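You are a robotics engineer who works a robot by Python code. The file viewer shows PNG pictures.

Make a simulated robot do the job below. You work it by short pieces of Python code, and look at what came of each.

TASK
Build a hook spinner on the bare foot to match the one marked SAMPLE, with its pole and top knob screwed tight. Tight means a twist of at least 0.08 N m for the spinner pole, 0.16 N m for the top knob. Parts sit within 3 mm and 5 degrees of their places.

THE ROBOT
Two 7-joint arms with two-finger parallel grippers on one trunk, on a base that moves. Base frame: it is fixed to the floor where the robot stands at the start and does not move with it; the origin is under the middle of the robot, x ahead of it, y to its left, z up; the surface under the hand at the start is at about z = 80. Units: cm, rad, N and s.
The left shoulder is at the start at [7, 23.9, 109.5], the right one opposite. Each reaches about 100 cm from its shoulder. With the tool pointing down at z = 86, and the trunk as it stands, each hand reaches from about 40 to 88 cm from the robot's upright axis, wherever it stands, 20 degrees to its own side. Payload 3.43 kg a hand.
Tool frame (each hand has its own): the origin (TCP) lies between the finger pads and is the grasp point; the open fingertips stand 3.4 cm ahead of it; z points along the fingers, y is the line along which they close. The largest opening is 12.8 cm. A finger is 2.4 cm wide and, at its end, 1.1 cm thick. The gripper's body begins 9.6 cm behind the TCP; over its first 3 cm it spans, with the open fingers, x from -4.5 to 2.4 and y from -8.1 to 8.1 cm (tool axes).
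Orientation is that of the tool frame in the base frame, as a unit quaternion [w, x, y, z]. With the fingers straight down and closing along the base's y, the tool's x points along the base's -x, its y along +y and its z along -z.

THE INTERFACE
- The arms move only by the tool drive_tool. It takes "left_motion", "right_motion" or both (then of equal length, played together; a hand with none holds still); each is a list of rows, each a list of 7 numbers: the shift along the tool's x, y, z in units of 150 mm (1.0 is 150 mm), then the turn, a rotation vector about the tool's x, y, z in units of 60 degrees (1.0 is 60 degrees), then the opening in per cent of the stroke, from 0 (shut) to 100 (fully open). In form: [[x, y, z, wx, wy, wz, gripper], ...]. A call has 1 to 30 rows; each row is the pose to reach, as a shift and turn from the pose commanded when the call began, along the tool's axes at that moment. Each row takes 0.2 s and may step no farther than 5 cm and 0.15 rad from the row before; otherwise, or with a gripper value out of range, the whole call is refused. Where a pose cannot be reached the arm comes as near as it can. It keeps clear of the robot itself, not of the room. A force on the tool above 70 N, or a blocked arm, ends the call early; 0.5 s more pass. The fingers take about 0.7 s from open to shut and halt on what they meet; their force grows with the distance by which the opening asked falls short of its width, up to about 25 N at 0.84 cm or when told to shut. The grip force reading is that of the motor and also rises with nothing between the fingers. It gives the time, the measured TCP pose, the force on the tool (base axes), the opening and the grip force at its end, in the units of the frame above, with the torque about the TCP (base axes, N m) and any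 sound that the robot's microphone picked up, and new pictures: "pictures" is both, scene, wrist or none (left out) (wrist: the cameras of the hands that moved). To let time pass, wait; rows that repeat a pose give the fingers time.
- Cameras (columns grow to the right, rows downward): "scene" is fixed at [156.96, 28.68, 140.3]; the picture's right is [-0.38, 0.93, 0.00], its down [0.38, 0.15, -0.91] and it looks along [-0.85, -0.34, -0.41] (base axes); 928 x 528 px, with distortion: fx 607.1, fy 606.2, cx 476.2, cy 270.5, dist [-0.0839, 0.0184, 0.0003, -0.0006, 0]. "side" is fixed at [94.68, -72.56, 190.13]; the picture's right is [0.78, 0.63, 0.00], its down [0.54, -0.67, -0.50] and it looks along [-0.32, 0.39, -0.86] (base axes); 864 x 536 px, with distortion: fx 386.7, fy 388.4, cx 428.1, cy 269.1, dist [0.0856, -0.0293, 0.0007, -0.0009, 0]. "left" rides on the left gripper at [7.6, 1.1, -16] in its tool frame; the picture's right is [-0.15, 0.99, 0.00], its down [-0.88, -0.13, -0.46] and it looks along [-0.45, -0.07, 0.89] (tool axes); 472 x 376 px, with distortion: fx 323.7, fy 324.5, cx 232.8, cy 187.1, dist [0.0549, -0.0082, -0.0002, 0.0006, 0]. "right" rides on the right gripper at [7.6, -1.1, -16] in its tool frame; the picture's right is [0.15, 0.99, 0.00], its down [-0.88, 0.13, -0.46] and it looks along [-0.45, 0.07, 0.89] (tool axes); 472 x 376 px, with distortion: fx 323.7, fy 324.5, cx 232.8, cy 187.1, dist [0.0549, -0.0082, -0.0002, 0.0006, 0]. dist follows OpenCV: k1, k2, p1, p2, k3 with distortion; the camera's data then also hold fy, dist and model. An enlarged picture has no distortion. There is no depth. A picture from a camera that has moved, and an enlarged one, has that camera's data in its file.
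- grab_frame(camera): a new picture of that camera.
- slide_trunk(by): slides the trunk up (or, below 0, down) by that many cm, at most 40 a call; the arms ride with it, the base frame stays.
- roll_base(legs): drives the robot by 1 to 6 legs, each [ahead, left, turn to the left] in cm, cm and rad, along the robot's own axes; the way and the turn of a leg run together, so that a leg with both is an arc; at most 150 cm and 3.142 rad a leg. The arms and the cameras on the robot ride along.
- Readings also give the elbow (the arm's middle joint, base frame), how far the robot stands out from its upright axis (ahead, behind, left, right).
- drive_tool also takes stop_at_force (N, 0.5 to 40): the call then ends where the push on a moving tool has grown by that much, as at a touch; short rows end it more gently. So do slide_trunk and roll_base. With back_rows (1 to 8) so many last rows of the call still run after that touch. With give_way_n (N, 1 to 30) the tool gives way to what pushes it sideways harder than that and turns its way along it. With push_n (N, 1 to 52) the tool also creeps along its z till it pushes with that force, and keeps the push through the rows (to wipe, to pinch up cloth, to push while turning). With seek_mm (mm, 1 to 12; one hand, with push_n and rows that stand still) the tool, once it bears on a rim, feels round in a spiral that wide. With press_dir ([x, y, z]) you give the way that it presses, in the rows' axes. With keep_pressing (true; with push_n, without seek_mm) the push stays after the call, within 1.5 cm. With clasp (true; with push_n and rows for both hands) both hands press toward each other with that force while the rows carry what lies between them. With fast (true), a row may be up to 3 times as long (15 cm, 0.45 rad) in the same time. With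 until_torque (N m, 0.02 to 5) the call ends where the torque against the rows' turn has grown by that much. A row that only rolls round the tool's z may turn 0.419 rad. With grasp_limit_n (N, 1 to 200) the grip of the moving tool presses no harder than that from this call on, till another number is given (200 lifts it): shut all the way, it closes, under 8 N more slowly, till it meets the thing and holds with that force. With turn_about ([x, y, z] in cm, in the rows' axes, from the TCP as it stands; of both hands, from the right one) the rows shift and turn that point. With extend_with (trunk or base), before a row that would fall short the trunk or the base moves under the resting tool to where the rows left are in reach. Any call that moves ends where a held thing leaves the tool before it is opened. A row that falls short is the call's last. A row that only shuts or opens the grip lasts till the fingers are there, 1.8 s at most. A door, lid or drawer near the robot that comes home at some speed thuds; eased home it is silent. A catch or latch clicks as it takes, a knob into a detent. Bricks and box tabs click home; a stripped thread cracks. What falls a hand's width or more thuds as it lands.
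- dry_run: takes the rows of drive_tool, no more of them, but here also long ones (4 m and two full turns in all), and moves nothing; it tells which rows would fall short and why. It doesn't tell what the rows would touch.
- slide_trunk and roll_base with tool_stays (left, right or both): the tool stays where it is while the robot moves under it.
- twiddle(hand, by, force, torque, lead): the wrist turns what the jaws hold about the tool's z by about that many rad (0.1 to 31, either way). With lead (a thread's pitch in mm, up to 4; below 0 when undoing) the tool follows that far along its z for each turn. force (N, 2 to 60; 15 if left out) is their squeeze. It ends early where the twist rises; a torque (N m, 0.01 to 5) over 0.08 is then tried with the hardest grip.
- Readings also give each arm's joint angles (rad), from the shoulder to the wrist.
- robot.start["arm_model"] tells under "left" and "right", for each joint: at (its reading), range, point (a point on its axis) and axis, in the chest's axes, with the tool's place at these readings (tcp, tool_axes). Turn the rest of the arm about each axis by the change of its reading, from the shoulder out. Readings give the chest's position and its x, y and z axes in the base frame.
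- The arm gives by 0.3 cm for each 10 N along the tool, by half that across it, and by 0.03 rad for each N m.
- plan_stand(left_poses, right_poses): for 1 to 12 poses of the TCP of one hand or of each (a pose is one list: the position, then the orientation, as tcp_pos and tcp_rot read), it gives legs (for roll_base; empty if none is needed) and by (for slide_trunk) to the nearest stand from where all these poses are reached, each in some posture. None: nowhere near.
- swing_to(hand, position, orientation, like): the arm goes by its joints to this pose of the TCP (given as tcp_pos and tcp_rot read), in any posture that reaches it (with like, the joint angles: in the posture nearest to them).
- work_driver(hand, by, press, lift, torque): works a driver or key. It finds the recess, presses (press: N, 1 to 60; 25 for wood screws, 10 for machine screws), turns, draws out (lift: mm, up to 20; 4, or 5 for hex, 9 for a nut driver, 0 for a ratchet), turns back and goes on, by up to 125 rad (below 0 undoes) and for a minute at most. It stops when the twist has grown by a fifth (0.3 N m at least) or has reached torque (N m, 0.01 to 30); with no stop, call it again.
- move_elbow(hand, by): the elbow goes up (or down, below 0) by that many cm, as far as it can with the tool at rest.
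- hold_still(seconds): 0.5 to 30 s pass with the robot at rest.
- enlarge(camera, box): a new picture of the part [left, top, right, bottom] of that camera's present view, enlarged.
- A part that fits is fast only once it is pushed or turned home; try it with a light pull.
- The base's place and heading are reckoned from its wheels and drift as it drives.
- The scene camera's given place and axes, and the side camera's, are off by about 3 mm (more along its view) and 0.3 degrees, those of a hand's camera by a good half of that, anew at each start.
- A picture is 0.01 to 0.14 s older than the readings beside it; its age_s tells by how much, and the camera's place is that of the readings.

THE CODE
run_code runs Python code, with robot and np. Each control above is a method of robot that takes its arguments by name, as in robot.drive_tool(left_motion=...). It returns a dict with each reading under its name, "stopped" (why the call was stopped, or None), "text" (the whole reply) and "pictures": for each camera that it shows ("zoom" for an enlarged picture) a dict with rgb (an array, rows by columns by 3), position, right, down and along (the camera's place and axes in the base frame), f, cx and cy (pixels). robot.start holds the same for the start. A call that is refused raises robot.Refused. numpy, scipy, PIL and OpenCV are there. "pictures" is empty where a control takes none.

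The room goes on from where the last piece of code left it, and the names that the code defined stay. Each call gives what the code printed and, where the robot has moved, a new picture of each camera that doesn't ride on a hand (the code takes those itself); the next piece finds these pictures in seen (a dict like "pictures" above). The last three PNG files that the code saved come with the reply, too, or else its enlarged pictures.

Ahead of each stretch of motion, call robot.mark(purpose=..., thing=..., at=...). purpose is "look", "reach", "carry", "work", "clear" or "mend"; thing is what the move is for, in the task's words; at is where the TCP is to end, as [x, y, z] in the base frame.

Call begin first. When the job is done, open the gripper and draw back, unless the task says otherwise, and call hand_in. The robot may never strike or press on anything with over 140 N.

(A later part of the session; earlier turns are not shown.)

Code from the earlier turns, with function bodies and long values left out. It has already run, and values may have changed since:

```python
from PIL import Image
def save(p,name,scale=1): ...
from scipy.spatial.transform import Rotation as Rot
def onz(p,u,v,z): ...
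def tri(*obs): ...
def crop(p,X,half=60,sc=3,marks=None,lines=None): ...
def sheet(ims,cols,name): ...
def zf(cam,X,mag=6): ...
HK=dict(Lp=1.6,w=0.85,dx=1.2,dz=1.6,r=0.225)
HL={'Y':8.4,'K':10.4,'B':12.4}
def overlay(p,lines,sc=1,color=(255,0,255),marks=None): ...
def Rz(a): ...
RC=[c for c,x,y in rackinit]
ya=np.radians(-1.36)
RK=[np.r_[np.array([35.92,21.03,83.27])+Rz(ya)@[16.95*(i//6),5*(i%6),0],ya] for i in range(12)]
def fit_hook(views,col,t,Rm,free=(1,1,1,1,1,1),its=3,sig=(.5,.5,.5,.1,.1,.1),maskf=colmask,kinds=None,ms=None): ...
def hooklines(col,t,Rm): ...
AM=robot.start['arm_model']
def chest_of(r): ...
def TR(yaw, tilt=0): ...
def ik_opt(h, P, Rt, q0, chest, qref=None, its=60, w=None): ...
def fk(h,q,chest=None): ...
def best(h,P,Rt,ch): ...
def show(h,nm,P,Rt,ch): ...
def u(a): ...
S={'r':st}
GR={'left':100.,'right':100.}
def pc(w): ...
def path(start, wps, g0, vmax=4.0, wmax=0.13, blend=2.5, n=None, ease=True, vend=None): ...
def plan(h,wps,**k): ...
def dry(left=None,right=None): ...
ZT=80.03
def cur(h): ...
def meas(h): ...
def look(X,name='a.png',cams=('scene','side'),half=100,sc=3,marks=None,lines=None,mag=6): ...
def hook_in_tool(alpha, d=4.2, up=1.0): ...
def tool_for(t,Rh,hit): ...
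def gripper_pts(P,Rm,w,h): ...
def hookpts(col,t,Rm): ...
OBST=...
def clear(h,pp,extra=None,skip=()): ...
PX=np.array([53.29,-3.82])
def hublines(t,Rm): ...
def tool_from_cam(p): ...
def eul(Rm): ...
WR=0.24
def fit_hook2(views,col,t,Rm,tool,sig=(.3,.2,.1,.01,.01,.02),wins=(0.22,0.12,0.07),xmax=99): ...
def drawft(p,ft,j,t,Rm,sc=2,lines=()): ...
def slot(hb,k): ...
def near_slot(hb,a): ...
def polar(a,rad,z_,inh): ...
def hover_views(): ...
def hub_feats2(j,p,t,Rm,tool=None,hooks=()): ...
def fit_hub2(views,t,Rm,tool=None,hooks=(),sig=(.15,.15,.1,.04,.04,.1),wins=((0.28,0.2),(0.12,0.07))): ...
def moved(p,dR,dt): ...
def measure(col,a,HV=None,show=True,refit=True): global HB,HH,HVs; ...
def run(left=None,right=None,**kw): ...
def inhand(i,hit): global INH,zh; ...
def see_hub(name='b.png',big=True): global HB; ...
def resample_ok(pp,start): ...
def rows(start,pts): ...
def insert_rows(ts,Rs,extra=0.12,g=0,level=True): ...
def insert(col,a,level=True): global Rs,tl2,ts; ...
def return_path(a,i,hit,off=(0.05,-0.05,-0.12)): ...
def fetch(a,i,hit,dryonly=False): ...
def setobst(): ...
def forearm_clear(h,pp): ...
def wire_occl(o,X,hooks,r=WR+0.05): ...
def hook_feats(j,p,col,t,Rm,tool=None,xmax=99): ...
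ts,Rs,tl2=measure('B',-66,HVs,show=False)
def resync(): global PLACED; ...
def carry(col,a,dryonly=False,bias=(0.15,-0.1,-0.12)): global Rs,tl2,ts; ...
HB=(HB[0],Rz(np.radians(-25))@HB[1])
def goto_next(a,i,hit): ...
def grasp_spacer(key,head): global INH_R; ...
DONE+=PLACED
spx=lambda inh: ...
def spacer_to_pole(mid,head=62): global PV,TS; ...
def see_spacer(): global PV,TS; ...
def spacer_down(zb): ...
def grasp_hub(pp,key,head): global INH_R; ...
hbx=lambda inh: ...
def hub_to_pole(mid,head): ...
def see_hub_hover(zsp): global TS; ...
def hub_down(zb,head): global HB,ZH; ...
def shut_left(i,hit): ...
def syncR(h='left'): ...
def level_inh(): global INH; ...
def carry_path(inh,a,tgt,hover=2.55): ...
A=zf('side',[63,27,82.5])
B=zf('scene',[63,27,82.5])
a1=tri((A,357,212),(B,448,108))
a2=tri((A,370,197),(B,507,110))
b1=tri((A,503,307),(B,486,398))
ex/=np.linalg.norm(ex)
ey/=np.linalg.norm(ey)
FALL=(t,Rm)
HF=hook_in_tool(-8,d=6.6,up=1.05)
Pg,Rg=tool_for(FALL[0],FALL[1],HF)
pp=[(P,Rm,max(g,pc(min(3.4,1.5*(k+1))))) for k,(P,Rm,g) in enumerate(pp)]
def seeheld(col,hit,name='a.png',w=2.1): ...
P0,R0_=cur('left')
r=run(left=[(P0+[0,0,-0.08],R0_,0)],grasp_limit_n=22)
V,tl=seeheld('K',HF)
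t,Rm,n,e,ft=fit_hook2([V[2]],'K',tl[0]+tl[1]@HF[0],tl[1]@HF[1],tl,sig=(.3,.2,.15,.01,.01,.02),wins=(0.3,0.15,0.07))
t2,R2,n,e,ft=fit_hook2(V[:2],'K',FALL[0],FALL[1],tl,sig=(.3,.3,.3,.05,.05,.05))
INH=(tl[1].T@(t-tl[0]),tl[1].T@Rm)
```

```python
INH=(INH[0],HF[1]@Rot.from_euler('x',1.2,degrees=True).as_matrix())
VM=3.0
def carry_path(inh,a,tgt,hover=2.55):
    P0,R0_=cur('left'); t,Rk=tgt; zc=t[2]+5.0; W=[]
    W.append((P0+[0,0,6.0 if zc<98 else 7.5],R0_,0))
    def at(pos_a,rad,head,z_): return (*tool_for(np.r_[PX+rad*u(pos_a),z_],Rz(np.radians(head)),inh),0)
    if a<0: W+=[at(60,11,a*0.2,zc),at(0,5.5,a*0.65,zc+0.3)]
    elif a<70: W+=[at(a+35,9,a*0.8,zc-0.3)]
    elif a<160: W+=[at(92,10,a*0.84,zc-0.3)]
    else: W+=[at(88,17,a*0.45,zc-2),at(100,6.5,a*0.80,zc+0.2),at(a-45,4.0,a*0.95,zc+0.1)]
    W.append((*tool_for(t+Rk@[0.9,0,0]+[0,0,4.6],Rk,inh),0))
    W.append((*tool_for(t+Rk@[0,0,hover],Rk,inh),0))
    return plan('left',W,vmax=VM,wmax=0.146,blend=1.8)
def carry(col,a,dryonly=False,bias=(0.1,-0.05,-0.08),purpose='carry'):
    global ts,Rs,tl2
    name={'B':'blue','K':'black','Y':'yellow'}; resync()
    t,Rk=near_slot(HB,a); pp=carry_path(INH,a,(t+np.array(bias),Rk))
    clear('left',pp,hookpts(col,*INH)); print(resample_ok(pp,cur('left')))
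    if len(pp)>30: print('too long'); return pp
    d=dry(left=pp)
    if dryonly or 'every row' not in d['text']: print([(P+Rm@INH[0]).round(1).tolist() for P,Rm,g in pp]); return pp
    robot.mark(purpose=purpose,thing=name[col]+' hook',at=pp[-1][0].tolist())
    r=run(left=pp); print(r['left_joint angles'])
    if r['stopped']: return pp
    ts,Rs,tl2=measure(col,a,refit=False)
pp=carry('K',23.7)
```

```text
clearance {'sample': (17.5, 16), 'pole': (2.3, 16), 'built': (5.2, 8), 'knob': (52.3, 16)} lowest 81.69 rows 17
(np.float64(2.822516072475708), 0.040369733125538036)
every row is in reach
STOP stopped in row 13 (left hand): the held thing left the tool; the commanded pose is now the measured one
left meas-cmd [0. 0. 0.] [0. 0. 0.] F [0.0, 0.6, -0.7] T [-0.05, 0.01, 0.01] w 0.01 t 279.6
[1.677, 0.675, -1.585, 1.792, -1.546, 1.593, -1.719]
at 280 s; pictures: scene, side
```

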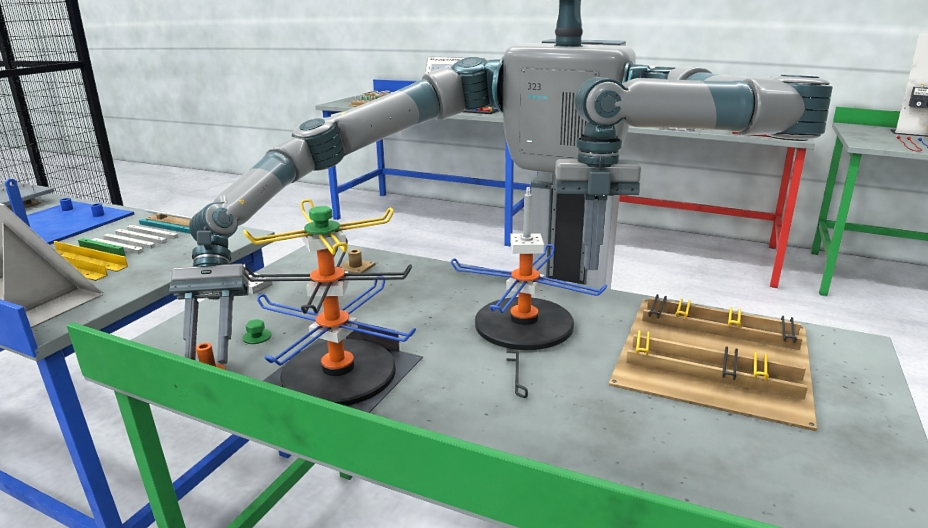

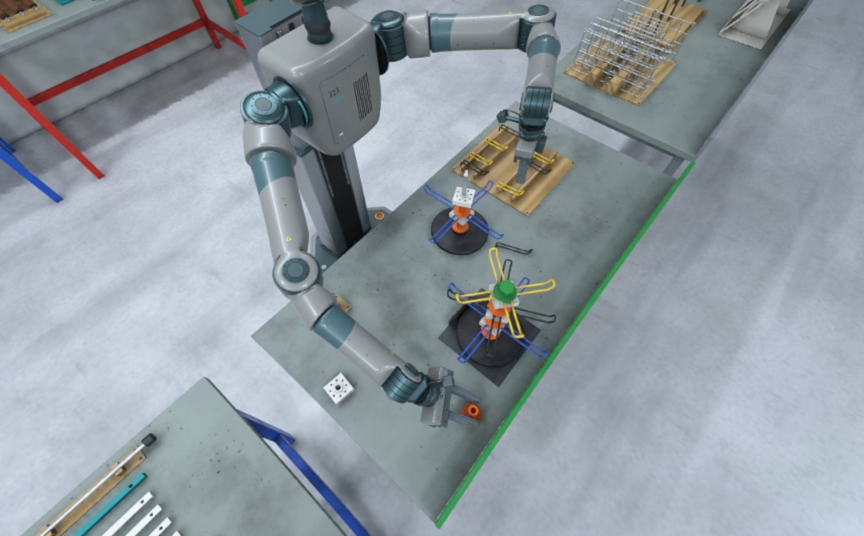

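```python
print(S['r']['text'])
A=zf('side',[69,2,81]); B=zf('scene',[69,2,81])
sheet([Image.fromarray(A['rgb']),Image.fromarray(B['rgb'])],2,'a.png')
A2=zf('side',[57,27,82.5]); B2=zf('scene',[57,27,82.5])
L_=sum([hooklines(RC[i],RK[i][:3],Rz(ya)) for i in (0,1,3,5,6,9,10)],[])
sheet([overlay(A2,L_),overlay(B2,L_)],2,'b.png')
g_=robot.grab_frame(camera='left'); save(g_['pictures']['left'],'c.png',2)
```

```text
time_s: 279.6
left_tcp_pos: [64.02, 10.81, 102.99]
left_tcp_rot: [0.032, -0.153, 0.988, 0.005]
left_wrist_force: [0.0, 0.6, -0.7]
left_wrist_torque: [-0.05, 0.01, 0.01]
left_grip_width: 0.01
left_grip_force: 13.1
left_joint angles: [1.677, 0.675, -1.585, 1.792, -1.546, 1.593, -1.719]
left_elbow: [43.98, 39.12, 125.22]
right_tcp_pos: [90.57, -50.6, 85.41]
right_tcp_rot: [-0.101, 0.893, 0.239, 0.368]
right_wrist_force: [1.2, 0.5, -0.1]
right_wrist_torque: [-0.06, 0.02, -0.02]
right_grip_width: 4.48
right_grip_force: 0.1
right_joint angles: [1.265, 0.668, -1.492, 0.707, -1.08, 0.67, -0.812]
right_elbow: [42.94, -57.25, 111.24]
left joints allow a turn about the tool's z of: [1.222, -4.712]
trunk travel left (down, up): [-69.7, 24.3]
robot x, y, heading: [2.37, -9.38, -0.002]
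stands out: [93.0, 29.9, 55.3, 56.3]
chest position: [2.62, -9.17, 121.66]
chest axes: [[1.0, 0.0005, -0.0049], [-0.0005, 1.0, -0.0007], [0.0049, 0.0007, 1.0]]
heard: thud
stopped in row 13 (left hand): the held thing left the tool; the commanded pose is now the measured one
at 280 s; pictures: a.png, b.png, c.png
```

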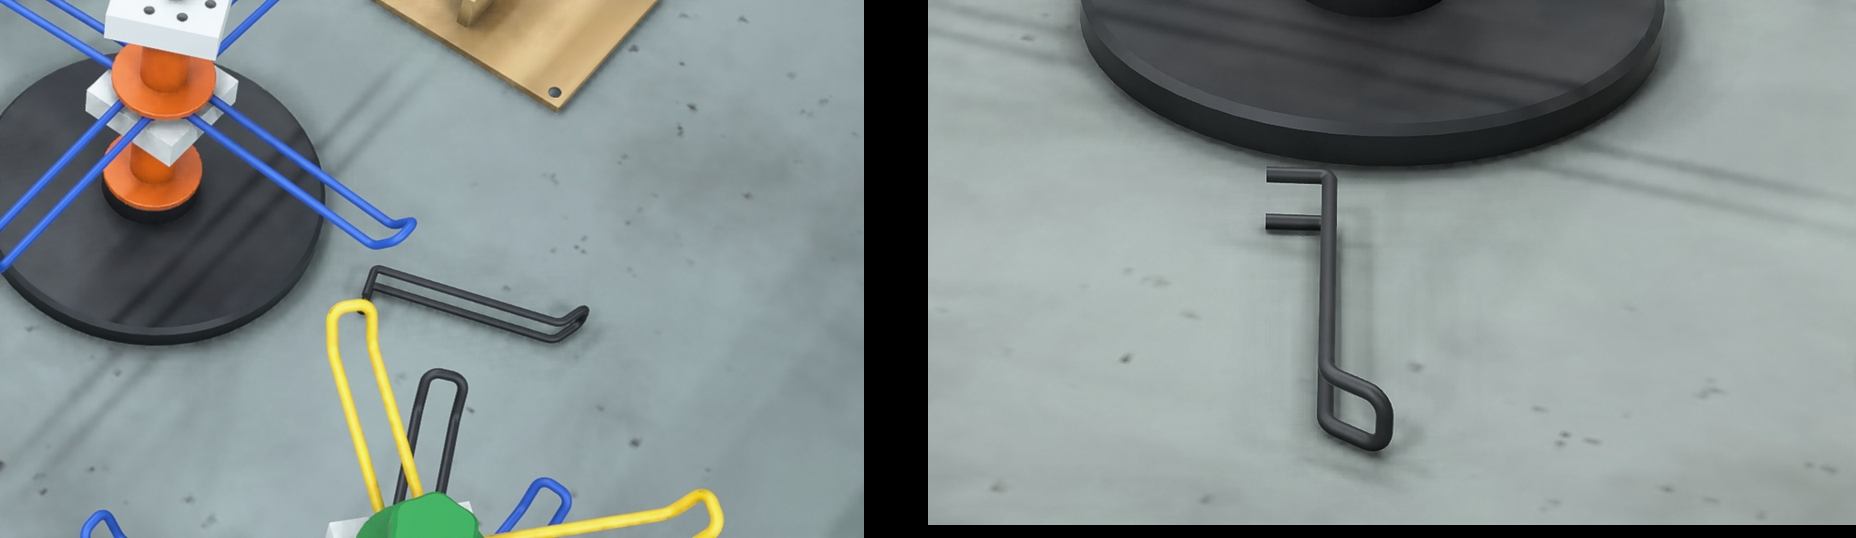

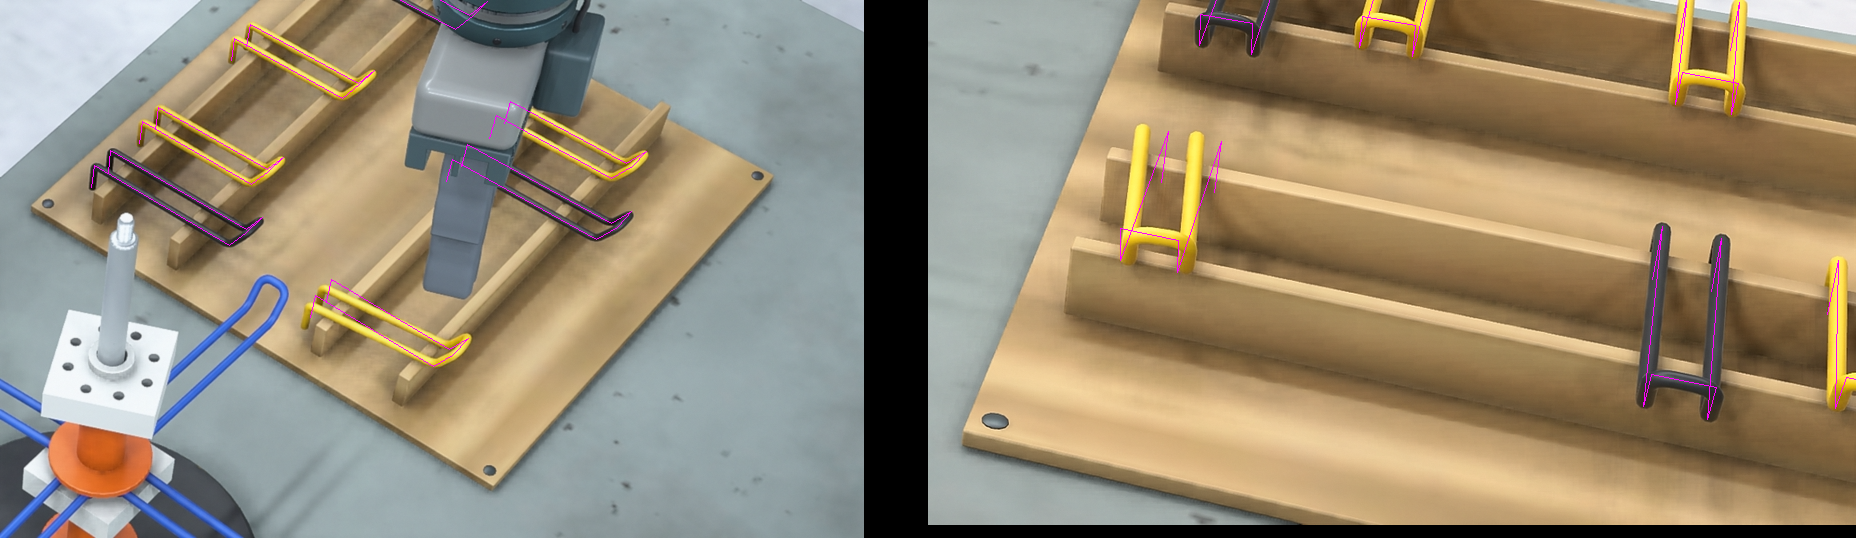

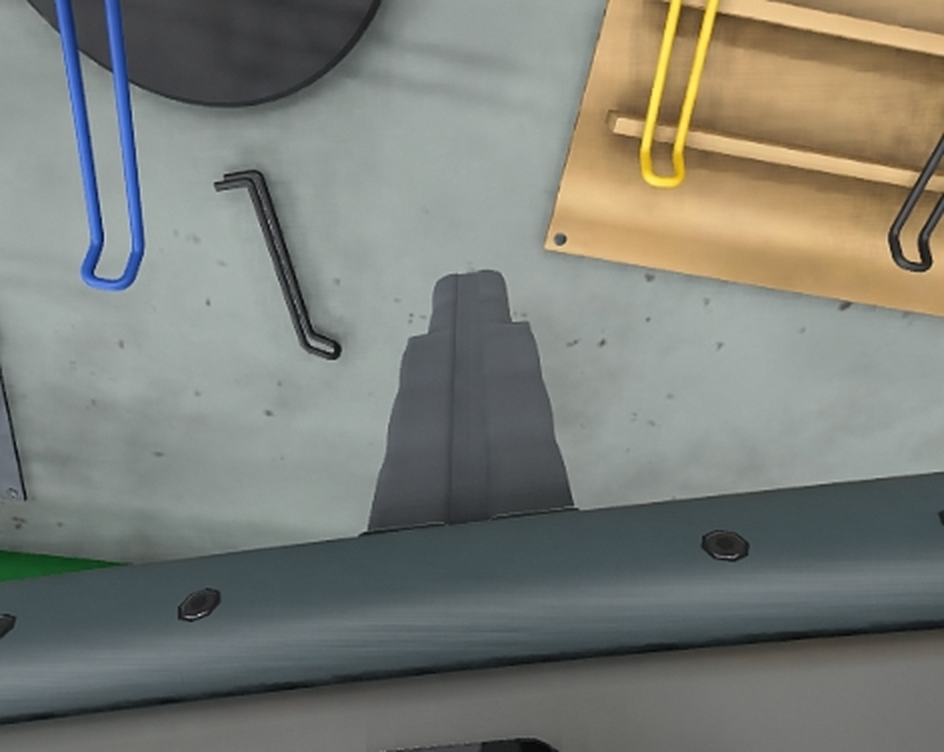

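```python
C=zf('left',[69,0,81],2.0)
a1=tri((A,376,269),(B,1329-928,176)); b1=tri((A,561,322),(B,1327-928,370)); print(a1,b1)
ex=b1[0]-a1[0]; ex[2]=0; ex/=np.linalg.norm(ex); ey=np.array([0,0,-1.]); Rm=np.c_[ex,ey,np.cross(ex,ey)]; t=np.r_[a1[0][:2],81.12]
t,Rm,n,e,ft=fit_hook2([A,B],'K',t,Rm,None,sig=(.3,.1,.3,.01,.01,.05),wins=(0.25,0.15,0.07)); print(t,Rm,n,e); FALL=(t,Rm)
sheet([drawft(p,ft,j,t,Rm,1,lines=hooklines('K',t,Rm)) for j,p in enumerate((A,B))],2,'a.png')
hd0=np.degrees(np.arctan2(Rm[1,0],Rm[0,0])); print('heading',hd0)
# the tier below, with its real sag
V=[zf('side',np.r_[PX,91],4),zf('scene',np.r_[PX,91],3.5)]; DONE2=[]
for c_,t_,R_ in DONE:
    t1,R1,n,e=fit_hook(V,'B',t_,R_@Rot.from_euler('y',2.5,degrees=True).as_matrix(),sig=(.1,.1,.1,.03,.05,.05)); print(t1,eul(R1),n,e); DONE2.append((c_,t1,R1))
DONE=DONE2; setobst()
ch=chest_of(S['r'])
for d_ in (5.0,6.0,7.0):
  for cam_side in (0,180):
    Rg=TR(hd0+cam_side); Pg=np.r_[(t+Rm@[d_,0,0])[:2],ZT+0.06+3.4]
    inh=(Rg.T@(t-Pg),Rg.T@Rm); print('d',d_,'cam',cam_side); clear('left',[(Pg,Rg,pc(2.5))]); 
    if d_==6.0:
        show('left','pick',Pg,Rg,ch)
        for a in (203.7,113.7,-66.3):
            P,Rt=tool_for(*near_slot(HB,a),inh); show('left','ins %d'%a,P,Rt,ch); clear('left',[(P,Rt,pc(2.5))])
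```

```text
(array([66.623, -0.813, 82.   ]), array([0.04, 0.04])) (array([76.499,  2.516, 82.094]), array([0., 0.]))
[66.539 -0.798 81.129] [[ 0.949 -0.002 -0.314]
 [ 0.314  0.     0.949]
 [-0.002 -1.     0.001]] [200, 175] 0.01
heading 18.304764722448787
[55.415 -3.913 90.901] [-1.87  3.26  0.3 ] [23, 56] 0.007462230241276806
[53.428 -1.675 90.902] [88.18  3.26 -0.44] [58, 3] 0.027349274313839697
[51.185 -3.79  90.921] [178.07   3.41   0.2 ] [59, 49] 0.009778515297300899
[53.245 -5.952 90.833] [-91.76   2.94   0.04] [17, 13] 0.02128337312599768
d 5.0 cam 0
clearance {'sample': (9.8, 0), 'pole': (7.8, 0), 'built': (1.8, 0), 'knob': (44.0, 0)} lowest 80.09 rows 1
d 5.0 cam 180
clearance {'sample': (9.8, 0), 'pole': (12.3, 0), 'built': (1.8, 0), 'knob': (44.0, 0)} lowest 80.09 rows 1
d 6.0 cam 0
clearance {'sample': (9.5, 0), 'pole': (8.8, 0), 'built': (2.5, 0), 'knob': (44.2, 0)} lowest 80.09 rows 1
pick [ 1.31  0.33 -1.51  1.25 -1.8   1.47 -1.91] err 0.0 marg 0.53 j6 [ 49.  26. 111.]
ins 203 [ 1.08  0.99 -1.83  2.4  -1.22 -0.43  0.56] err 0.0 marg 0.11 j4 [ 32.  49. 109.]
clearance {'sample': (28.2, 0), 'pole': (6.8, 0), 'built': (5.6, 0), 'knob': (53.1, 0)} lowest 91.71 rows 1
ins 113 [ 1.52  0.39 -2.22  1.11 -0.03  1.98 -0.68] err 0.0 marg 0.03 j6 [ 50.  29. 118.]
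clearance {'sample': (18.3, 0), 'pole': (6.9, 0), 'built': (5.6, 0), 'knob': (53.8, 0)} lowest 91.73 rows 1
ins -66 [ 0.33 -0.13 -1.14  1.95 -1.35 -1.69 -0.62] err 0.0 marg 0.28 j2 [24.  6. 82.]
clearance {'sample': (18.4, 0), 'pole': (6.9, 0), 'built': (5.6, 0), 'knob': (43.9, 0)} lowest 91.69 rows 1
d 6.0 cam 180
clearance {'sample': (9.5, 0), 'pole': (13.3, 0), 'built': (2.0, 0), 'knob': (44.2, 0)} lowest 80.09 rows 1
pick [ 1.31  0.33 -1.51  1.25 -1.8   1.47  1.24] err 0.0 marg 0.53 j6 [ 49.  26. 111.]
ins 203 [ 1.08  0.99 -1.83  2.4  -1.22 -0.43 -2.58] err 0.0 marg 0.11 j4 [ 32.  49. 109.]
clearance {'sample': (28.2, 0), 'pole': (6.8, 0), 'built': (5.6, 0), 'knob': (53.1, 0)} lowest 91.71 rows 1
ins 113 [ 1.52  0.39 -2.22  1.11 -0.03  1.98  2.47] err 0.0 marg 0.03 j6 [ 50.  29. 118.]
clearance {'sample': (22.3, 0), 'pole': (6.9, 0), 'built': (5.6, 0), 'knob': (57.3, 0)} lowest 91.73 rows 1
ins -66 [ 1.87 -0.4  -2.4   2.02 -2.15  2.01  1.33] err 5.1 marg 0.00 j6 [ 47.  -4. 131.]
clearance {'sample': (18.4, 0), 'pole': (6.9, 0), 'built': (5.6, 0), 'knob': (41.9, 0)} lowest 91.69 rows 1
d 7.0 cam 0
clearance {'sample': (9.3, 0), 'pole': (9.8, 0), 'built': (3.4, 0), 'knob': (44.4, 0)} lowest 80.09 rows 1
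d 7.0 cam 180
clearance {'sample': (9.3, 0), 'pole': (14.2, 0), 'built': (2.3, 0), 'knob': (44.4, 0)} lowest 80.09 rows 1
at 280 s; pictures: a.png
```

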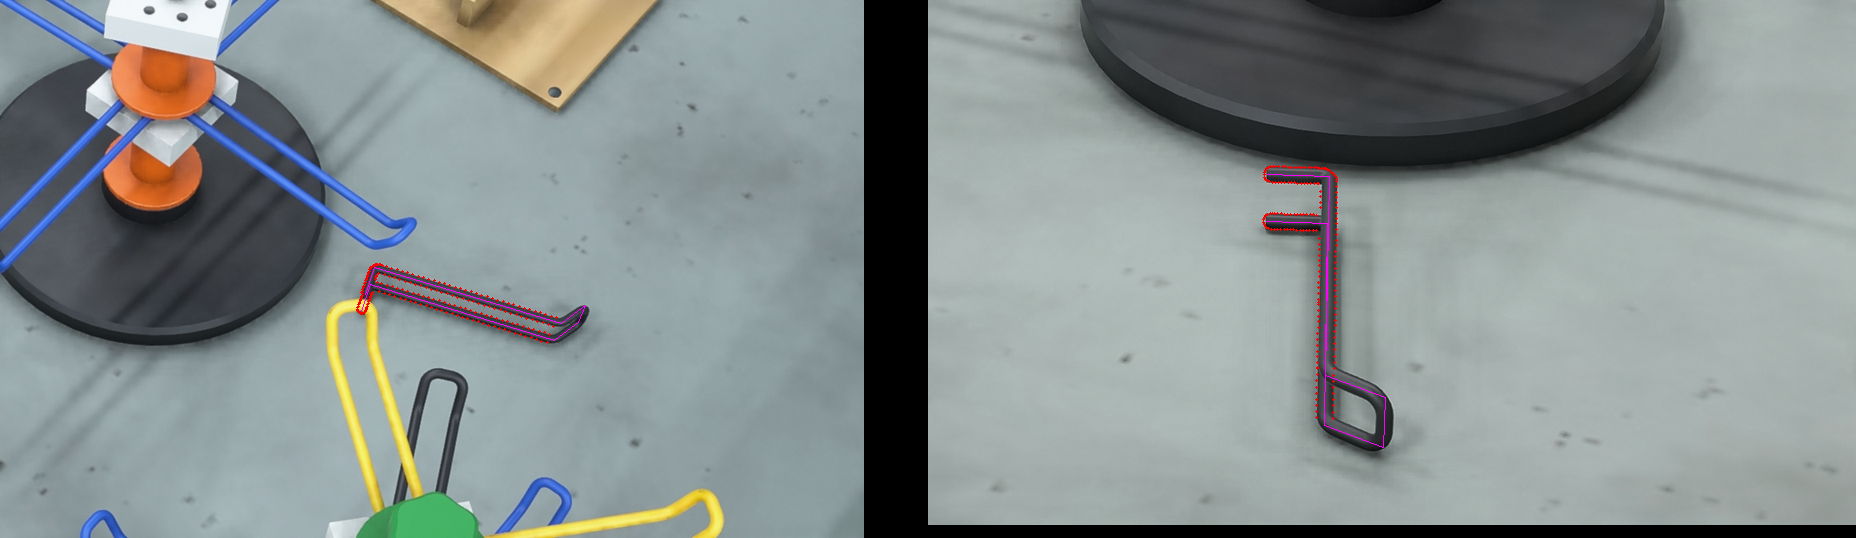

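```python
OBST['hub2']=np.concatenate(hublines(*HB)[-2:]+[np.linspace(a,b,8) for L in hublines(*HB)[-2:] for a,b in zip(L,L[1:])])
t,Rm=FALL; d_=5.8
Rg=TR(hd0); Pg=np.r_[(t+Rm@[d_,0,0])[:2],ZT+0.06+3.4]; HS=(Rg.T@(t-Pg),Rg.T@Rm)
ts_,Rs_=near_slot(HB,203.7)
Ph,Rh=tool_for(ts_+[0,0,2.55],Rs_,HS); Ppre=Ph-Rh[:,2]*7+[0,0,3.0]
q_pick=best('left',Pg,Rg,ch)[0]
Pl=Pg+[0,9,21]; q_l=ik_opt('left',Pl,TR(30),q_pick,ch)[0]
for q0 in ([1.08,0.99,-1.83,2.4,-1.22,-0.43,0.56],[1.08,0.99,-1.83,2.4,1.92,0.43,-2.58]):
    q_pre=ik_opt('left',Ppre,Rh,np.array(q0),ch); print(q_l.round(2),q_pre[0].round(2),q_pre[1:])
    mids=[]
    for s in np.linspace(0,1,13):
        P,Rt,pts,_=fk('left',q_l*(1-s)+q_pre[0]*s,ch); mids.append((P,Rt,0))
    print([m[0].round(0).tolist() for m in mids]); print([np.round(m[1][:,2],1).tolist() for m in mids[::2]]); clear('left',mids,hookpts('K',*HS))
```

```text
[ 1.65  0.52 -1.54  1.38 -1.51  1.66 -1.76] [ 1.23  1.24 -1.9   2.51 -1.51 -0.34  0.93] (np.float64(0.4929072106372885), np.float64(4.440892098500626e-16), 4, array([ 24.709,  54.294, 115.013]))
[[72.0, 10.0, 104.0], [72.0, 9.0, 101.0], [71.0, 8.0, 98.0], [69.0, 7.0, 96.0], [67.0, 5.0, 94.0], [64.0, 4.0, 93.0], [61.0, 3.0, 93.0], [58.0, 2.0, 93.0], [54.0, 1.0, 94.0], [51.0, 0.0, 96.0], [48.0, 0.0, 98.0], [45.0, 1.0, 101.0], [43.0, 2.0, 104.0]]
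[[0.0, -0.0, -1.0], [0.1, -0.2, -1.0], [0.2, -0.4, -0.9], [0.2, -0.6, -0.7], [0.2, -0.8, -0.5], [0.3, -0.9, -0.3], [0.4, -0.9, 0.0]]
clearance {'sample': (18.7, 5), 'pole': (0.9, 8), 'built': (0.3, 8), 'knob': (49.4, 6), 'hub2': (0.3, 9)} lowest 89.26 rows 13
[ 1.65  0.52 -1.54  1.38 -1.51  1.66 -1.76] [ 1.27  1.23 -1.95  2.51  1.63  0.36 -2.21] (np.float64(0.49327637862475204), np.float64(4.440892098500626e-16), 4, array([ 25.032,  54.234, 115.434]))
[[72.0, 10.0, 104.0], [66.0, 6.0, 102.0], [60.0, 3.0, 102.0], [54.0, 1.0, 103.0], [50.0, -1.0, 106.0], [47.0, -2.0, 109.0], [45.0, -3.0, 112.0], [46.0, -2.0, 114.0], [47.0, -2.0, 115.0], [47.0, -1.0, 114.0], [47.0, 0.0, 111.0], [46.0, 1.0, 108.0], [43.0, 2.0, 104.0]]
[[0.0, -0.0, -1.0], [-0.4, -0.4, -0.8], [-0.6, -0.7, -0.4], [-0.5, -0.9, 0.1], [-0.1, -0.9, 0.3], [0.3, -0.9, 0.3], [0.4, -0.9, 0.0]]
clearance {'sample': (21.8, 2), 'pole': (1.0, 3), 'built': (5.8, 3), 'knob': (54.8, 2), 'hub2': (0.5, 4)} lowest 96.97 rows 13
at 280 s; pictures: none, as the robot has not moved
```

```python
import inspect
A=robot.grab_frame(camera='scene')['pictures']['scene']; B=robot.grab_frame(camera='side')['pictures']['side']; C=robot.grab_frame(camera='left')['pictures']['left']
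from PIL import Image
Image.fromarray(A['rgb']).resize((1392,792)).save('a.png'); Image.fromarray(B['rgb']).resize((1296,804)).save('b.png')
V=look(np.array([70,1,81.]),'c.png',half=220,sc=2,lines=hooklines('K',*FALL),mag=5)
print(HK,HL,WR,FALL)
print(np.array(AM['left']['range']))
print(S['r']['text'])
```

```text
{'Lp': 1.9, 'w': 0.85, 'dx': 0.95, 'dz': 1.65, 'r': 0.225} {'Y': 8.56, 'K': 10.56, 'B': 12.56} 0.24 (array([66.539, -0.798, 81.129]), array([[ 0.949, -0.002, -0.314],
       [ 0.314,  0.   ,  0.949],
       [-0.002, -1.   ,  0.001]]))
[[-1.152  2.967]
 [-0.401  2.566]
 [-2.566  2.566]
 [ 0.035  2.513]
 [-2.862  2.862]
 [-2.007  2.007]
 [-3.002  3.002]]
time_s: 279.6
left_tcp_pos: [64.02, 10.81, 102.99]
left_tcp_rot: [0.032, -0.153, 0.988, 0.005]
left_wrist_force: [0.0, 0.6, -0.7]
left_wrist_torque: [-0.05, 0.01, 0.01]
left_grip_width: 0.01
left_grip_force: 13.1
left_joint angles: [1.677, 0.675, -1.585, 1.792, -1.546, 1.593, -1.719]
left_elbow: [43.98, 39.12, 125.22]
right_tcp_pos: [90.57, -50.6, 85.41]
right_tcp_rot: [-0.101, 0.893, 0.239, 0.368]
right_wrist_force: [1.2, 0.5, -0.1]
right_wrist_torque: [-0.06, 0.02, -0.02]
right_grip_width: 4.48
right_grip_force: 0.1
right_joint angles: [1.265, 0.668, -1.492, 0.707, -1.08, 0.67, -0.812]
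right_elbow: [42.94, -57.25, 111.24]
left joints allow a turn about the tool's z of: [1.222, -4.712]
trunk travel left (down, up): [-69.7, 24.3]
robot x, y, heading: [2.37, -9.38, -0.002]
stands out: [93.0, 29.9, 55.3, 56.3]
chest position: [2.62, -9.17, 121.66]
chest axes: [[1.0, 0.0005, -0.0049], [-0.0005, 1.0, -0.0007], [0.0049, 0.0007, 1.0]]
heard: thud
stopped in row 13 (left hand): the held thing left the tool; the commanded pose is now the measured one
at 280 s; pictures: a.png, b.png, c.png
```

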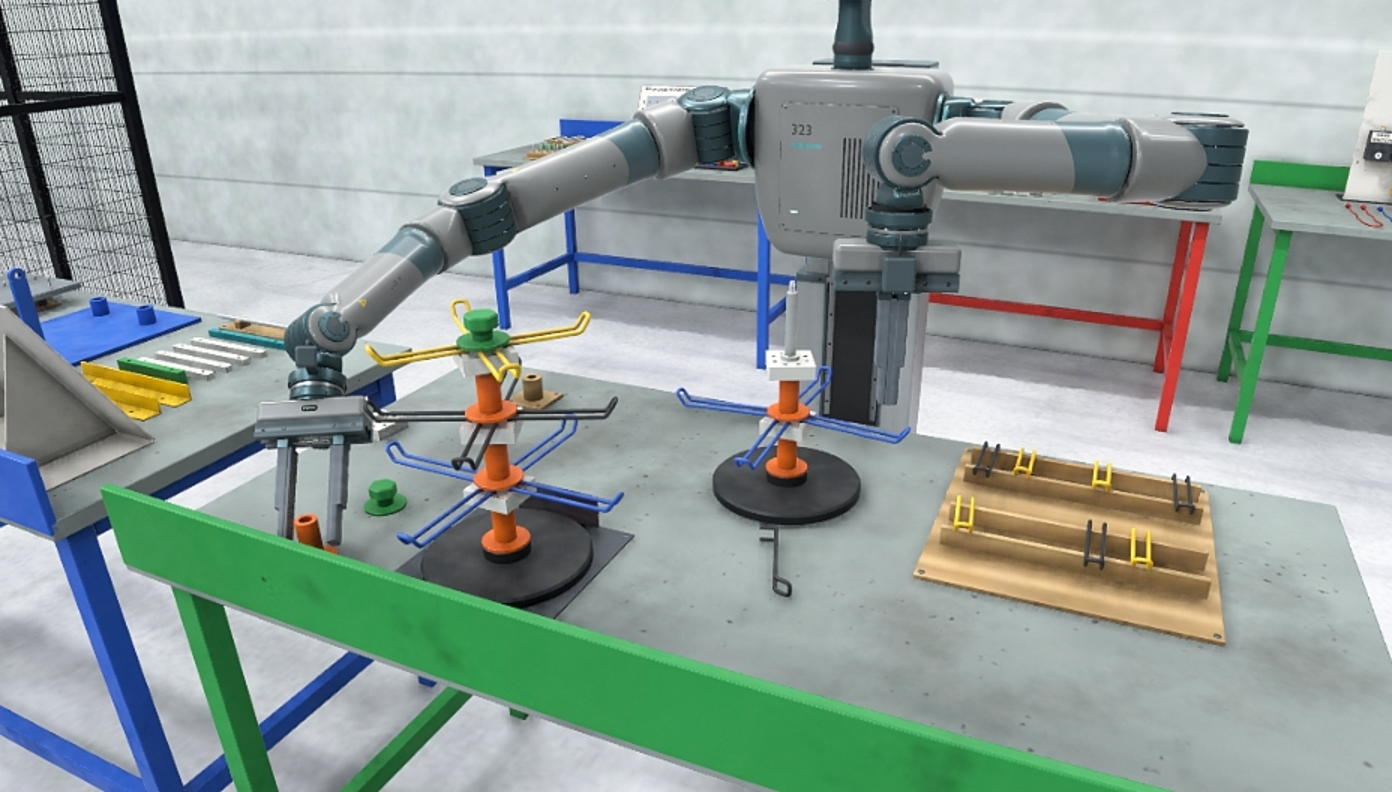

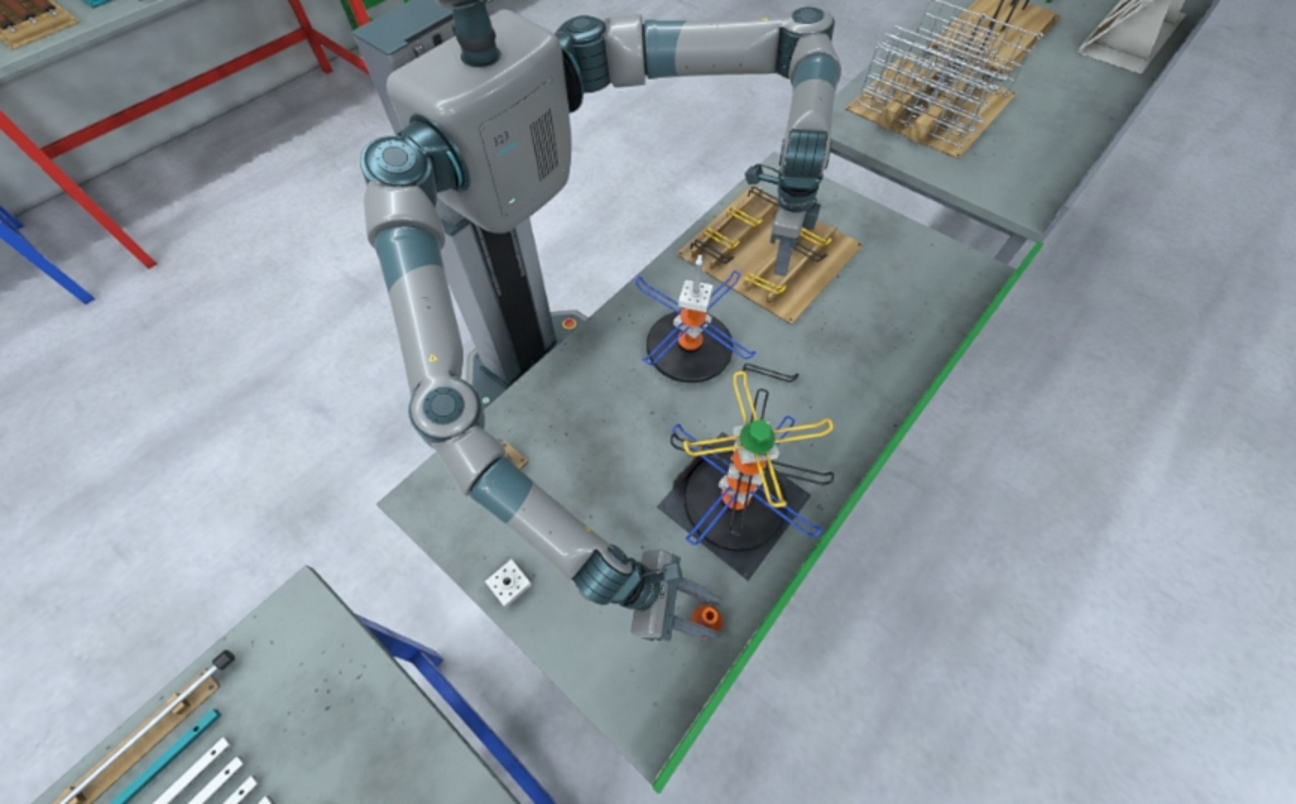

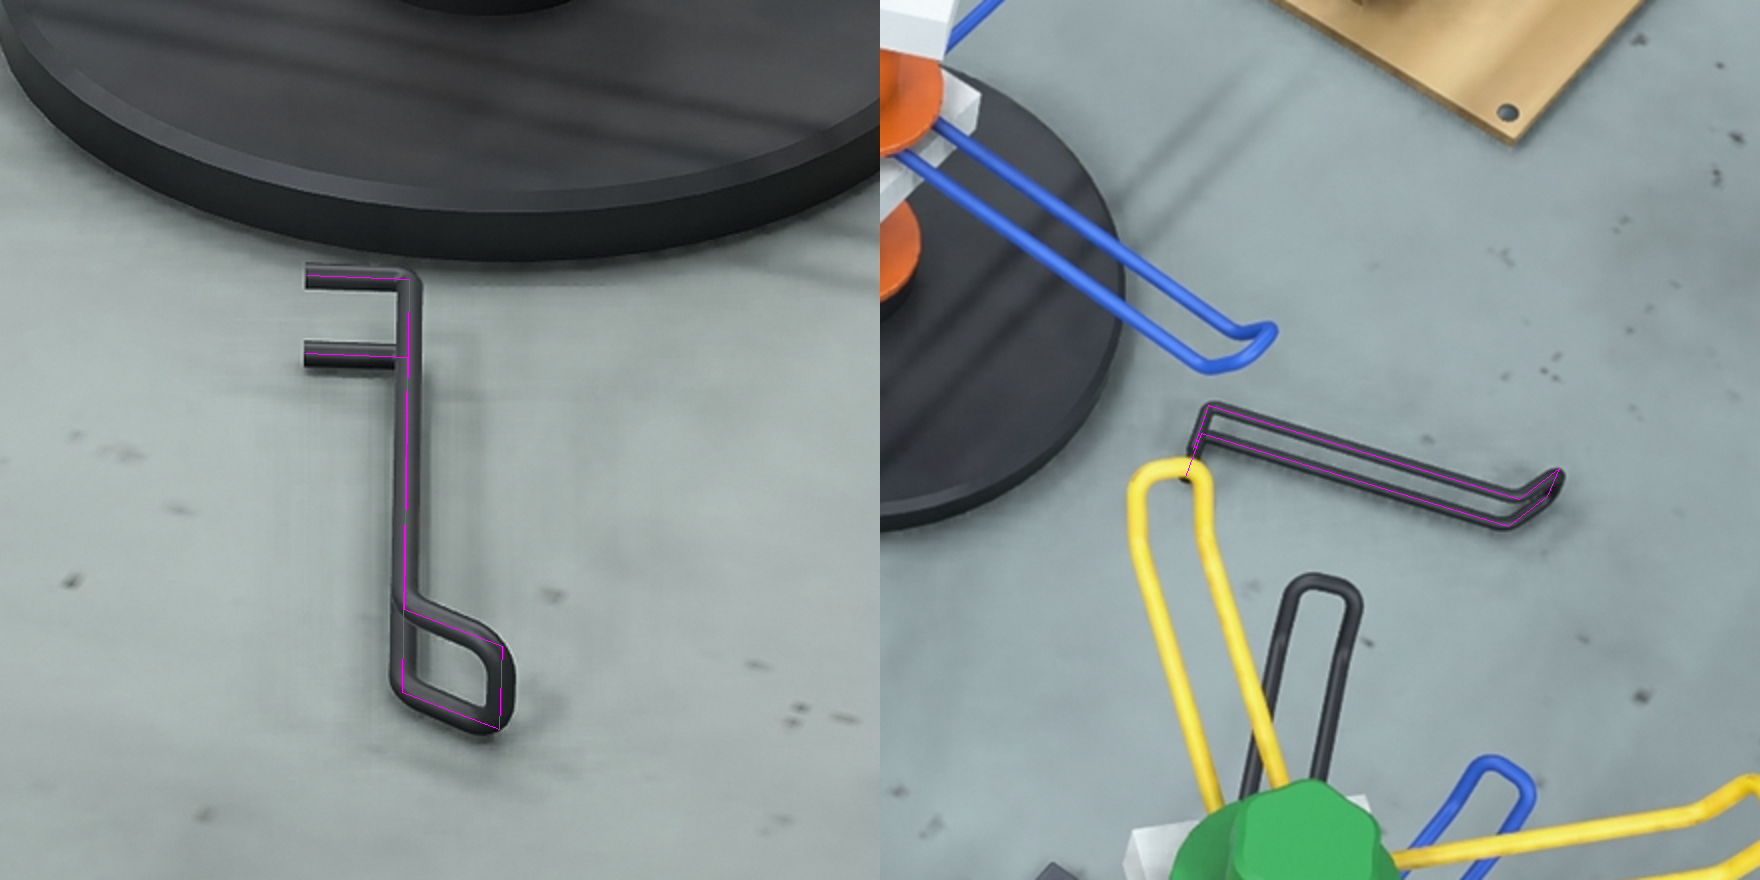

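```python
ch=chest_of(S['r'])
def flat_hit(d,beta=0,gap=0.07):
    Rt=TR(hd0,-beta); t,Rm=FALL
    tipz=80.03+gap+1.2*abs(np.sin(np.radians(beta)))
    c=t+Rm@[d,0,0]                      # point on the centre line
    s=(c[2]-tipz)/-Rt[2,2]              # how far the tip lies past it
    P=c+Rt[:,2]*(s-3.4)
    return (Rt.T@(t-P),Rt.T@Rm),P,Rt
for d_ in (4.8,5.5):
  for beta in (-6,0):
    HS,Pg,Rg=flat_hit(d_,beta); print('d',d_,'beta',beta,Pg.round(2),HS[0].round(2)); clear('left',[(Pg,Rg,pc(3))])
    t,Rk=near_slot(HB,203.7)
    for hv,rad in ((0,0),(2.55,0),(4.3,0.8)):
        P,Rt=tool_for(t+Rk@[rad,0,hv],Rk,HS)
        q,e,m,j,el=ik_opt('left',P,Rt,np.array([1.08,0.99,-1.83,2.4,-1.22,-0.43,0.56]),ch); pts=fk('left',q,ch)[2]
        print('  ',hv,P.round(1),q.round(2),round(e,2),el.round(0),'wrist',pts[5].round(1),np.linalg.norm(pts[5]-pts[1]).round(1),pts[1].round(1))
print(list(OBST.keys()))
```

```text
d 4.8 beta -6 [70.85  0.63 83.61] [ 4.77 -0.    1.99]
clearance {'sample': (10.5, 0), 'pole': (5.5, 0), 'built': (1.3, 0), 'knob': (43.8, 0), 'hub2': (3.1, 0)} lowest 80.1 rows 1
   0 [46.3 -4.2 99. ] [ 1.11  1.01 -1.8   2.31 -1.67 -0.3   1.07] 0.01 [ 32.  49. 110.] wrist [39.2 18.3 99. ] 37.8 [  9.2  14.8 121.7]
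   2.55 [ 46.3  -4.2 101.5] [ 1.15  1.03 -1.78  2.36 -1.54 -0.27  0.99] 0.01 [ 31.  50. 111.] wrist [ 39.2  18.3 101.6] 36.3 [  9.2  14.8 121.7]
   4.3 [ 45.6  -4.5 103.3] [ 1.17  1.04 -1.76  2.41 -1.36 -0.26  0.83] 0.01 [ 31.  50. 111.] wrist [ 38.4  18.  103.3] 34.7 [  9.2  14.8 121.7]
d 4.8 beta 0 [71.1   0.71 83.5 ] [ 4.8  -0.    2.37]
clearance {'sample': (9.9, 0), 'pole': (7.6, 0), 'built': (1.7, 0), 'knob': (44.0, 0), 'hub2': (5.4, 0)} lowest 80.1 rows 1
   0 [46.1 -4.4 99. ] [ 1.09  1.   -1.82  2.37 -1.27 -0.4   0.64] 0.01 [ 32.  49. 109.] wrist [36.7 17.3 99. ] 35.7 [  9.2  14.8 121.7]
   2.55 [ 46.1  -4.4 101.5] [ 1.12  1.02 -1.8   2.42 -1.13 -0.39  0.54] 0.01 [ 32.  50. 110.] wrist [ 36.7  17.3 101.6] 34.1 [  9.2  14.8 121.7]
   4.3 [ 45.4  -4.7 103.3] [ 1.14  1.02 -1.78  2.47 -1.   -0.4   0.43] 0.01 [ 32.  50. 111.] wrist [ 35.9  16.9 103.3] 32.5 [  9.2  14.8 121.7]
d 5.5 beta -6 [71.51  0.85 83.61] [5.47 0.   1.92]
clearance {'sample': (10.2, 0), 'pole': (6.2, 0), 'built': (1.3, 0), 'knob': (43.9, 0), 'hub2': (3.6, 0)} lowest 80.1 rows 1
   0 [45.7 -4.4 99. ] [ 1.11  1.01 -1.81  2.33 -1.61 -0.31  1.  ] 0.01 [ 32.  49. 110.] wrist [38.5 18.1 99. ] 37.2 [  9.2  14.8 121.7]
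   2.55 [ 45.7  -4.4 101.5] [ 1.14  1.03 -1.78  2.37 -1.48 -0.28  0.91] 0.01 [ 31.  50. 111.] wrist [ 38.5  18.  101.6] 35.7 [  9.2  14.8 121.7]
   4.3 [ 44.9  -4.8 103.3] [ 1.16  1.03 -1.77  2.42 -1.3  -0.27  0.76] 0.01 [ 32.  50. 111.] wrist [ 37.8  17.7 103.3] 34.1 [  9.2  14.8 121.7]
d 5.5 beta 0 [71.76  0.93 83.5 ] [5.5  0.   2.37]
clearance {'sample': (9.6, 0), 'pole': (8.3, 0), 'built': (2.1, 0), 'knob': (44.1, 0), 'hub2': (6.0, 0)} lowest 80.1 rows 1
   0 [45.5 -4.7 99. ] [ 1.08  1.   -1.83  2.39 -1.24 -0.42  0.59] 0.01 [ 32.  49. 109.] wrist [36. 17. 99.] 35.2 [  9.2  14.8 121.7]
   2.55 [ 45.5  -4.7 101.5] [ 1.12  1.01 -1.8   2.44 -1.1  -0.4   0.5 ] 0.01 [ 32.  49. 110.] wrist [ 36.   17.  101.6] 33.6 [  9.2  14.8 121.7]
   4.3 [ 44.7  -5.  103.3] [ 1.14  1.02 -1.79  2.49 -0.97 -0.41  0.39] 0.01 [ 32.  50. 110.] wrist [ 35.3  16.7 103.3] 32.0 [  9.2  14.8 121.7]
['sample', 'pole', 'built', 'knob', 'hub2']
at 280 s; pictures: none, as the robot has not moved
```

```python
def Rhk(a,rho): return Rz(np.radians(a))@Rot.from_euler('x',-rho,degrees=True).as_matrix()
print(np.abs(Rhk(hd0,90)-FALL[1]).max())
HS,Pg,Rg=flat_hit(5.2,-3,gap=0.0); print(Pg,HS[0])
def flat_carry(inh,P0,R0_,tgt,hover=2.55):
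    t,Rk=tgt
    def byTCP(P,a,rho): return (np.array(P,float),Rhk(a,rho)@inh[1].T,0)
    def at(pos_a,rad,a,z_,rho=0): return (*tool_for(np.r_[PX+rad*u(pos_a),z_],Rhk(a,rho),inh),0)
    W=[(P0+[0.2,1.2,2.5],R0_,0),byTCP(P0+[0,7,12],hd0+18,90),byTCP([64,16,102],85,88),byTCP([54,14,105],140,58),at(140,7.0,176,104.6,14),at(188,3.3,196,103.6,0)]
    W.append((*tool_for(t+Rk@[0.15,0,hover+0.6],Rk,inh),0))
    W.append((*tool_for(t+Rk@[0,0,hover],Rk,inh),0))
    return W
W=flat_carry(HS,Pg,Rg,near_slot(HB,203.7))
ppc=path((Pg,Rg),W,0,vmax=3.4,wmax=0.135,blend=1.6); print(len(ppc),resample_ok(ppc,(Pg,Rg)))
clear('left',ppc,hookpts('K',*HS))
def jtrack(h,pp,q,every=2):
    out=[]
    for P,Rm,g in pp:
        q,e,m,j,el=ik_opt(h,P,Rm,q,ch,its=25); out.append(np.r_[q,e,el[2],P])
    out=np.array(out); 
    with np.printoptions(linewidth=200,suppress=True): print(out[::-1][::every][::-1].round(2))
    return out
o=jtrack('left',[(Pg,Rg,0)]+ppc,np.array(S['r']['left_joint angles']))
t,Rk=near_slot(HB,203.7)
seq=[(Pg+[0,2,10],Rg,20),(Pg,Rg,20)]+ppc[1::2]+[ppc[-1],(*tool_for(t,Rk,HS),0)]
print(len(seq)); d=dry(left=seq)
```

```text
0.002481944015909691
[71.358  0.796 83.488] [5.192 0.    2.09 ]
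33 (np.float64(3.2887732372180785), 0.130588477395047)
clearance {'sample': (10.4, 0), 'pole': (2.2, 32), 'built': (2.3, 0), 'knob': (44.5, 0), 'hub2': (1.3, 32)} lowest 80.91 rows 33
[[  1.32   0.36  -1.52   1.35  -1.84   1.47  -1.83   0.   111.62  71.42   1.23  84.37]
 [  1.38   0.43  -1.49   1.41  -1.79   1.53  -1.74   0.   114.33  71.49   4.01  89.28]
 [  1.45   0.49  -1.46   1.46  -1.74   1.61  -1.57   0.   117.21  71.26   7.39  94.71]
 [  1.49   0.56  -1.46   1.54  -1.69   1.66  -1.31   0.   118.91  69.34  10.05  97.28]
 [  1.56   0.63  -1.52   1.62  -1.61   1.66  -1.03   0.   121.4   67.08  12.57  99.28]
 [  1.63   0.7   -1.58   1.68  -1.54   1.66  -0.77   0.   123.73  64.82  15.07 101.27]
 [  1.68   0.73  -1.63   1.69  -1.4    1.66  -0.56   0.   125.28  62.46  15.69 102.46]
 [  1.69   0.75  -1.64   1.68  -1.26   1.66  -0.36   0.   125.51  60.05  15.21 103.18]
 [  1.66   0.8   -1.59   1.69  -1.14   1.66  -0.15   0.   124.52  57.64  14.73 103.91]
 [  1.58   0.85  -1.48   1.72  -1.05   1.66   0.08   0.   122.16  55.23  14.24 104.63]
 [  1.52   0.93  -1.44   1.8   -0.94   1.53   0.23   0.   120.66  52.57  12.61 105.02]
 [  1.48   1.03  -1.48   1.92  -0.8    1.28   0.27   0.   119.72  49.66   9.77 105.07]
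 [  1.43   1.12  -1.54   2.06  -0.67   1.     0.25   0.   118.67  46.74   6.94 105.12]
 [  1.36   1.18  -1.61   2.2   -0.51   0.7    0.14   0.   117.49  43.88   4.08 105.15]
 [  1.27   1.17  -1.69   2.32  -0.2    0.35  -0.21   0.01 115.49  43.69   0.32 104.47]
 [  0.91   1.08  -1.44   2.39   0.99   0.07  -1.53   0.01 107.82  44.81  -3.51 103.21]
 [  0.65   1.    -1.19   2.4   -0.05  -0.09  -0.58   0.01 101.89  45.85  -4.49 101.55]]
20
every row is in reach
at 280 s; pictures: scene, side
```

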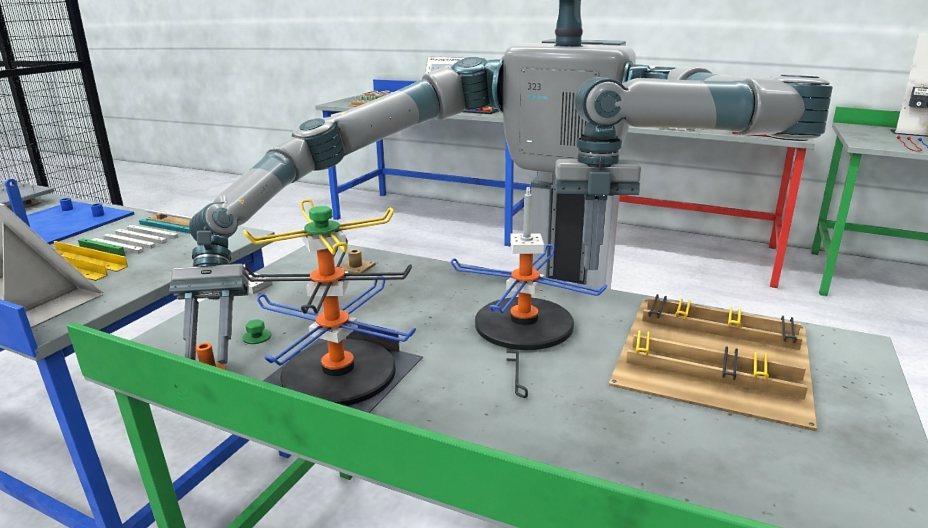

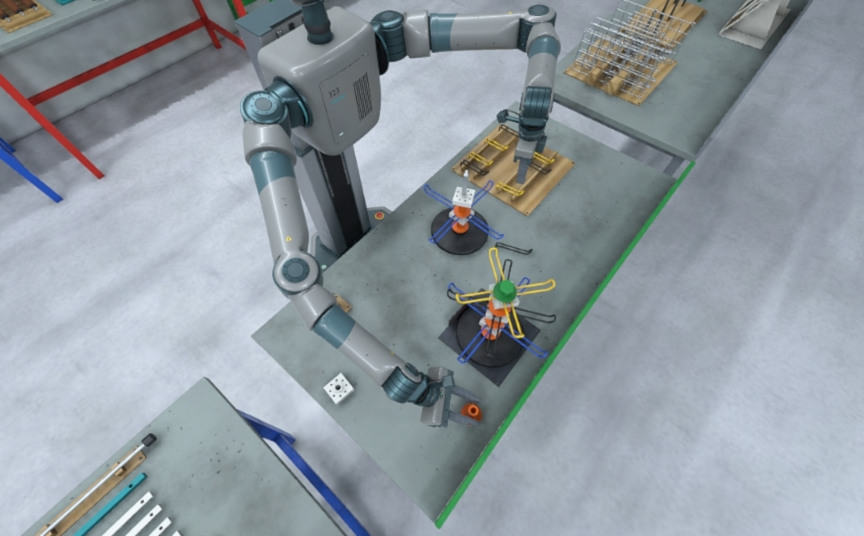

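```python
pp=plan('left',[(Pg+[-0.3,2.6,10],Rg,pc(2.5)),(Pg+[0,0.2,3.2],Rg,pc(2.5)),(Pg+[0,0,0.03],Rg,pc(2.5))],vmax=3.4,blend=1.5)
clear('left',pp); print(resample_ok(pp,cur('left'))); d=dry(left=pp)
robot.mark(purpose='mend',thing='black hook',at=Pg.tolist())
r=run(left=pp); print(r['left_joint angles'])
X=FALL[0]+FALL[1]@[5.2,0,0]
def fingerlines(P,Rt,w):
    L=[]
    for s in (-1,1):
        L.append(np.array([[-1.2,s*w/2,-2],[-1.2,s*w/2,3.4],[1.2,s*w/2,3.4],[1.2,s*w/2,-2]])@Rt.T+P)
    return L
V=look(X,'a.png',cams=('scene','side','left'),half=140,sc=3,lines=hooklines('K',*FALL)+fingerlines(*cur('left'),2.5),mag=6)
```

```text
clearance {'sample': (10.0, 9), 'pole': (6.9, 9), 'built': (1.4, 9), 'knob': (43.9, 9), 'hub2': (4.6, 9)} lowest 80.06 rows 10
(np.float64(3.028649585878375), 0.003776240917472414)
every row is in reach
left meas-cmd [-0.2  -0.03 -0.07] [ 0.12 -0.11 -0.23] F [0.9, 0.0, 1.8] T [0.05, 0.05, -0.03] w 2.48 t 282.1
[1.4, 0.36, -1.677, 1.361, -1.752, 1.36, -1.792]
at 282 s; pictures: scene, side
```

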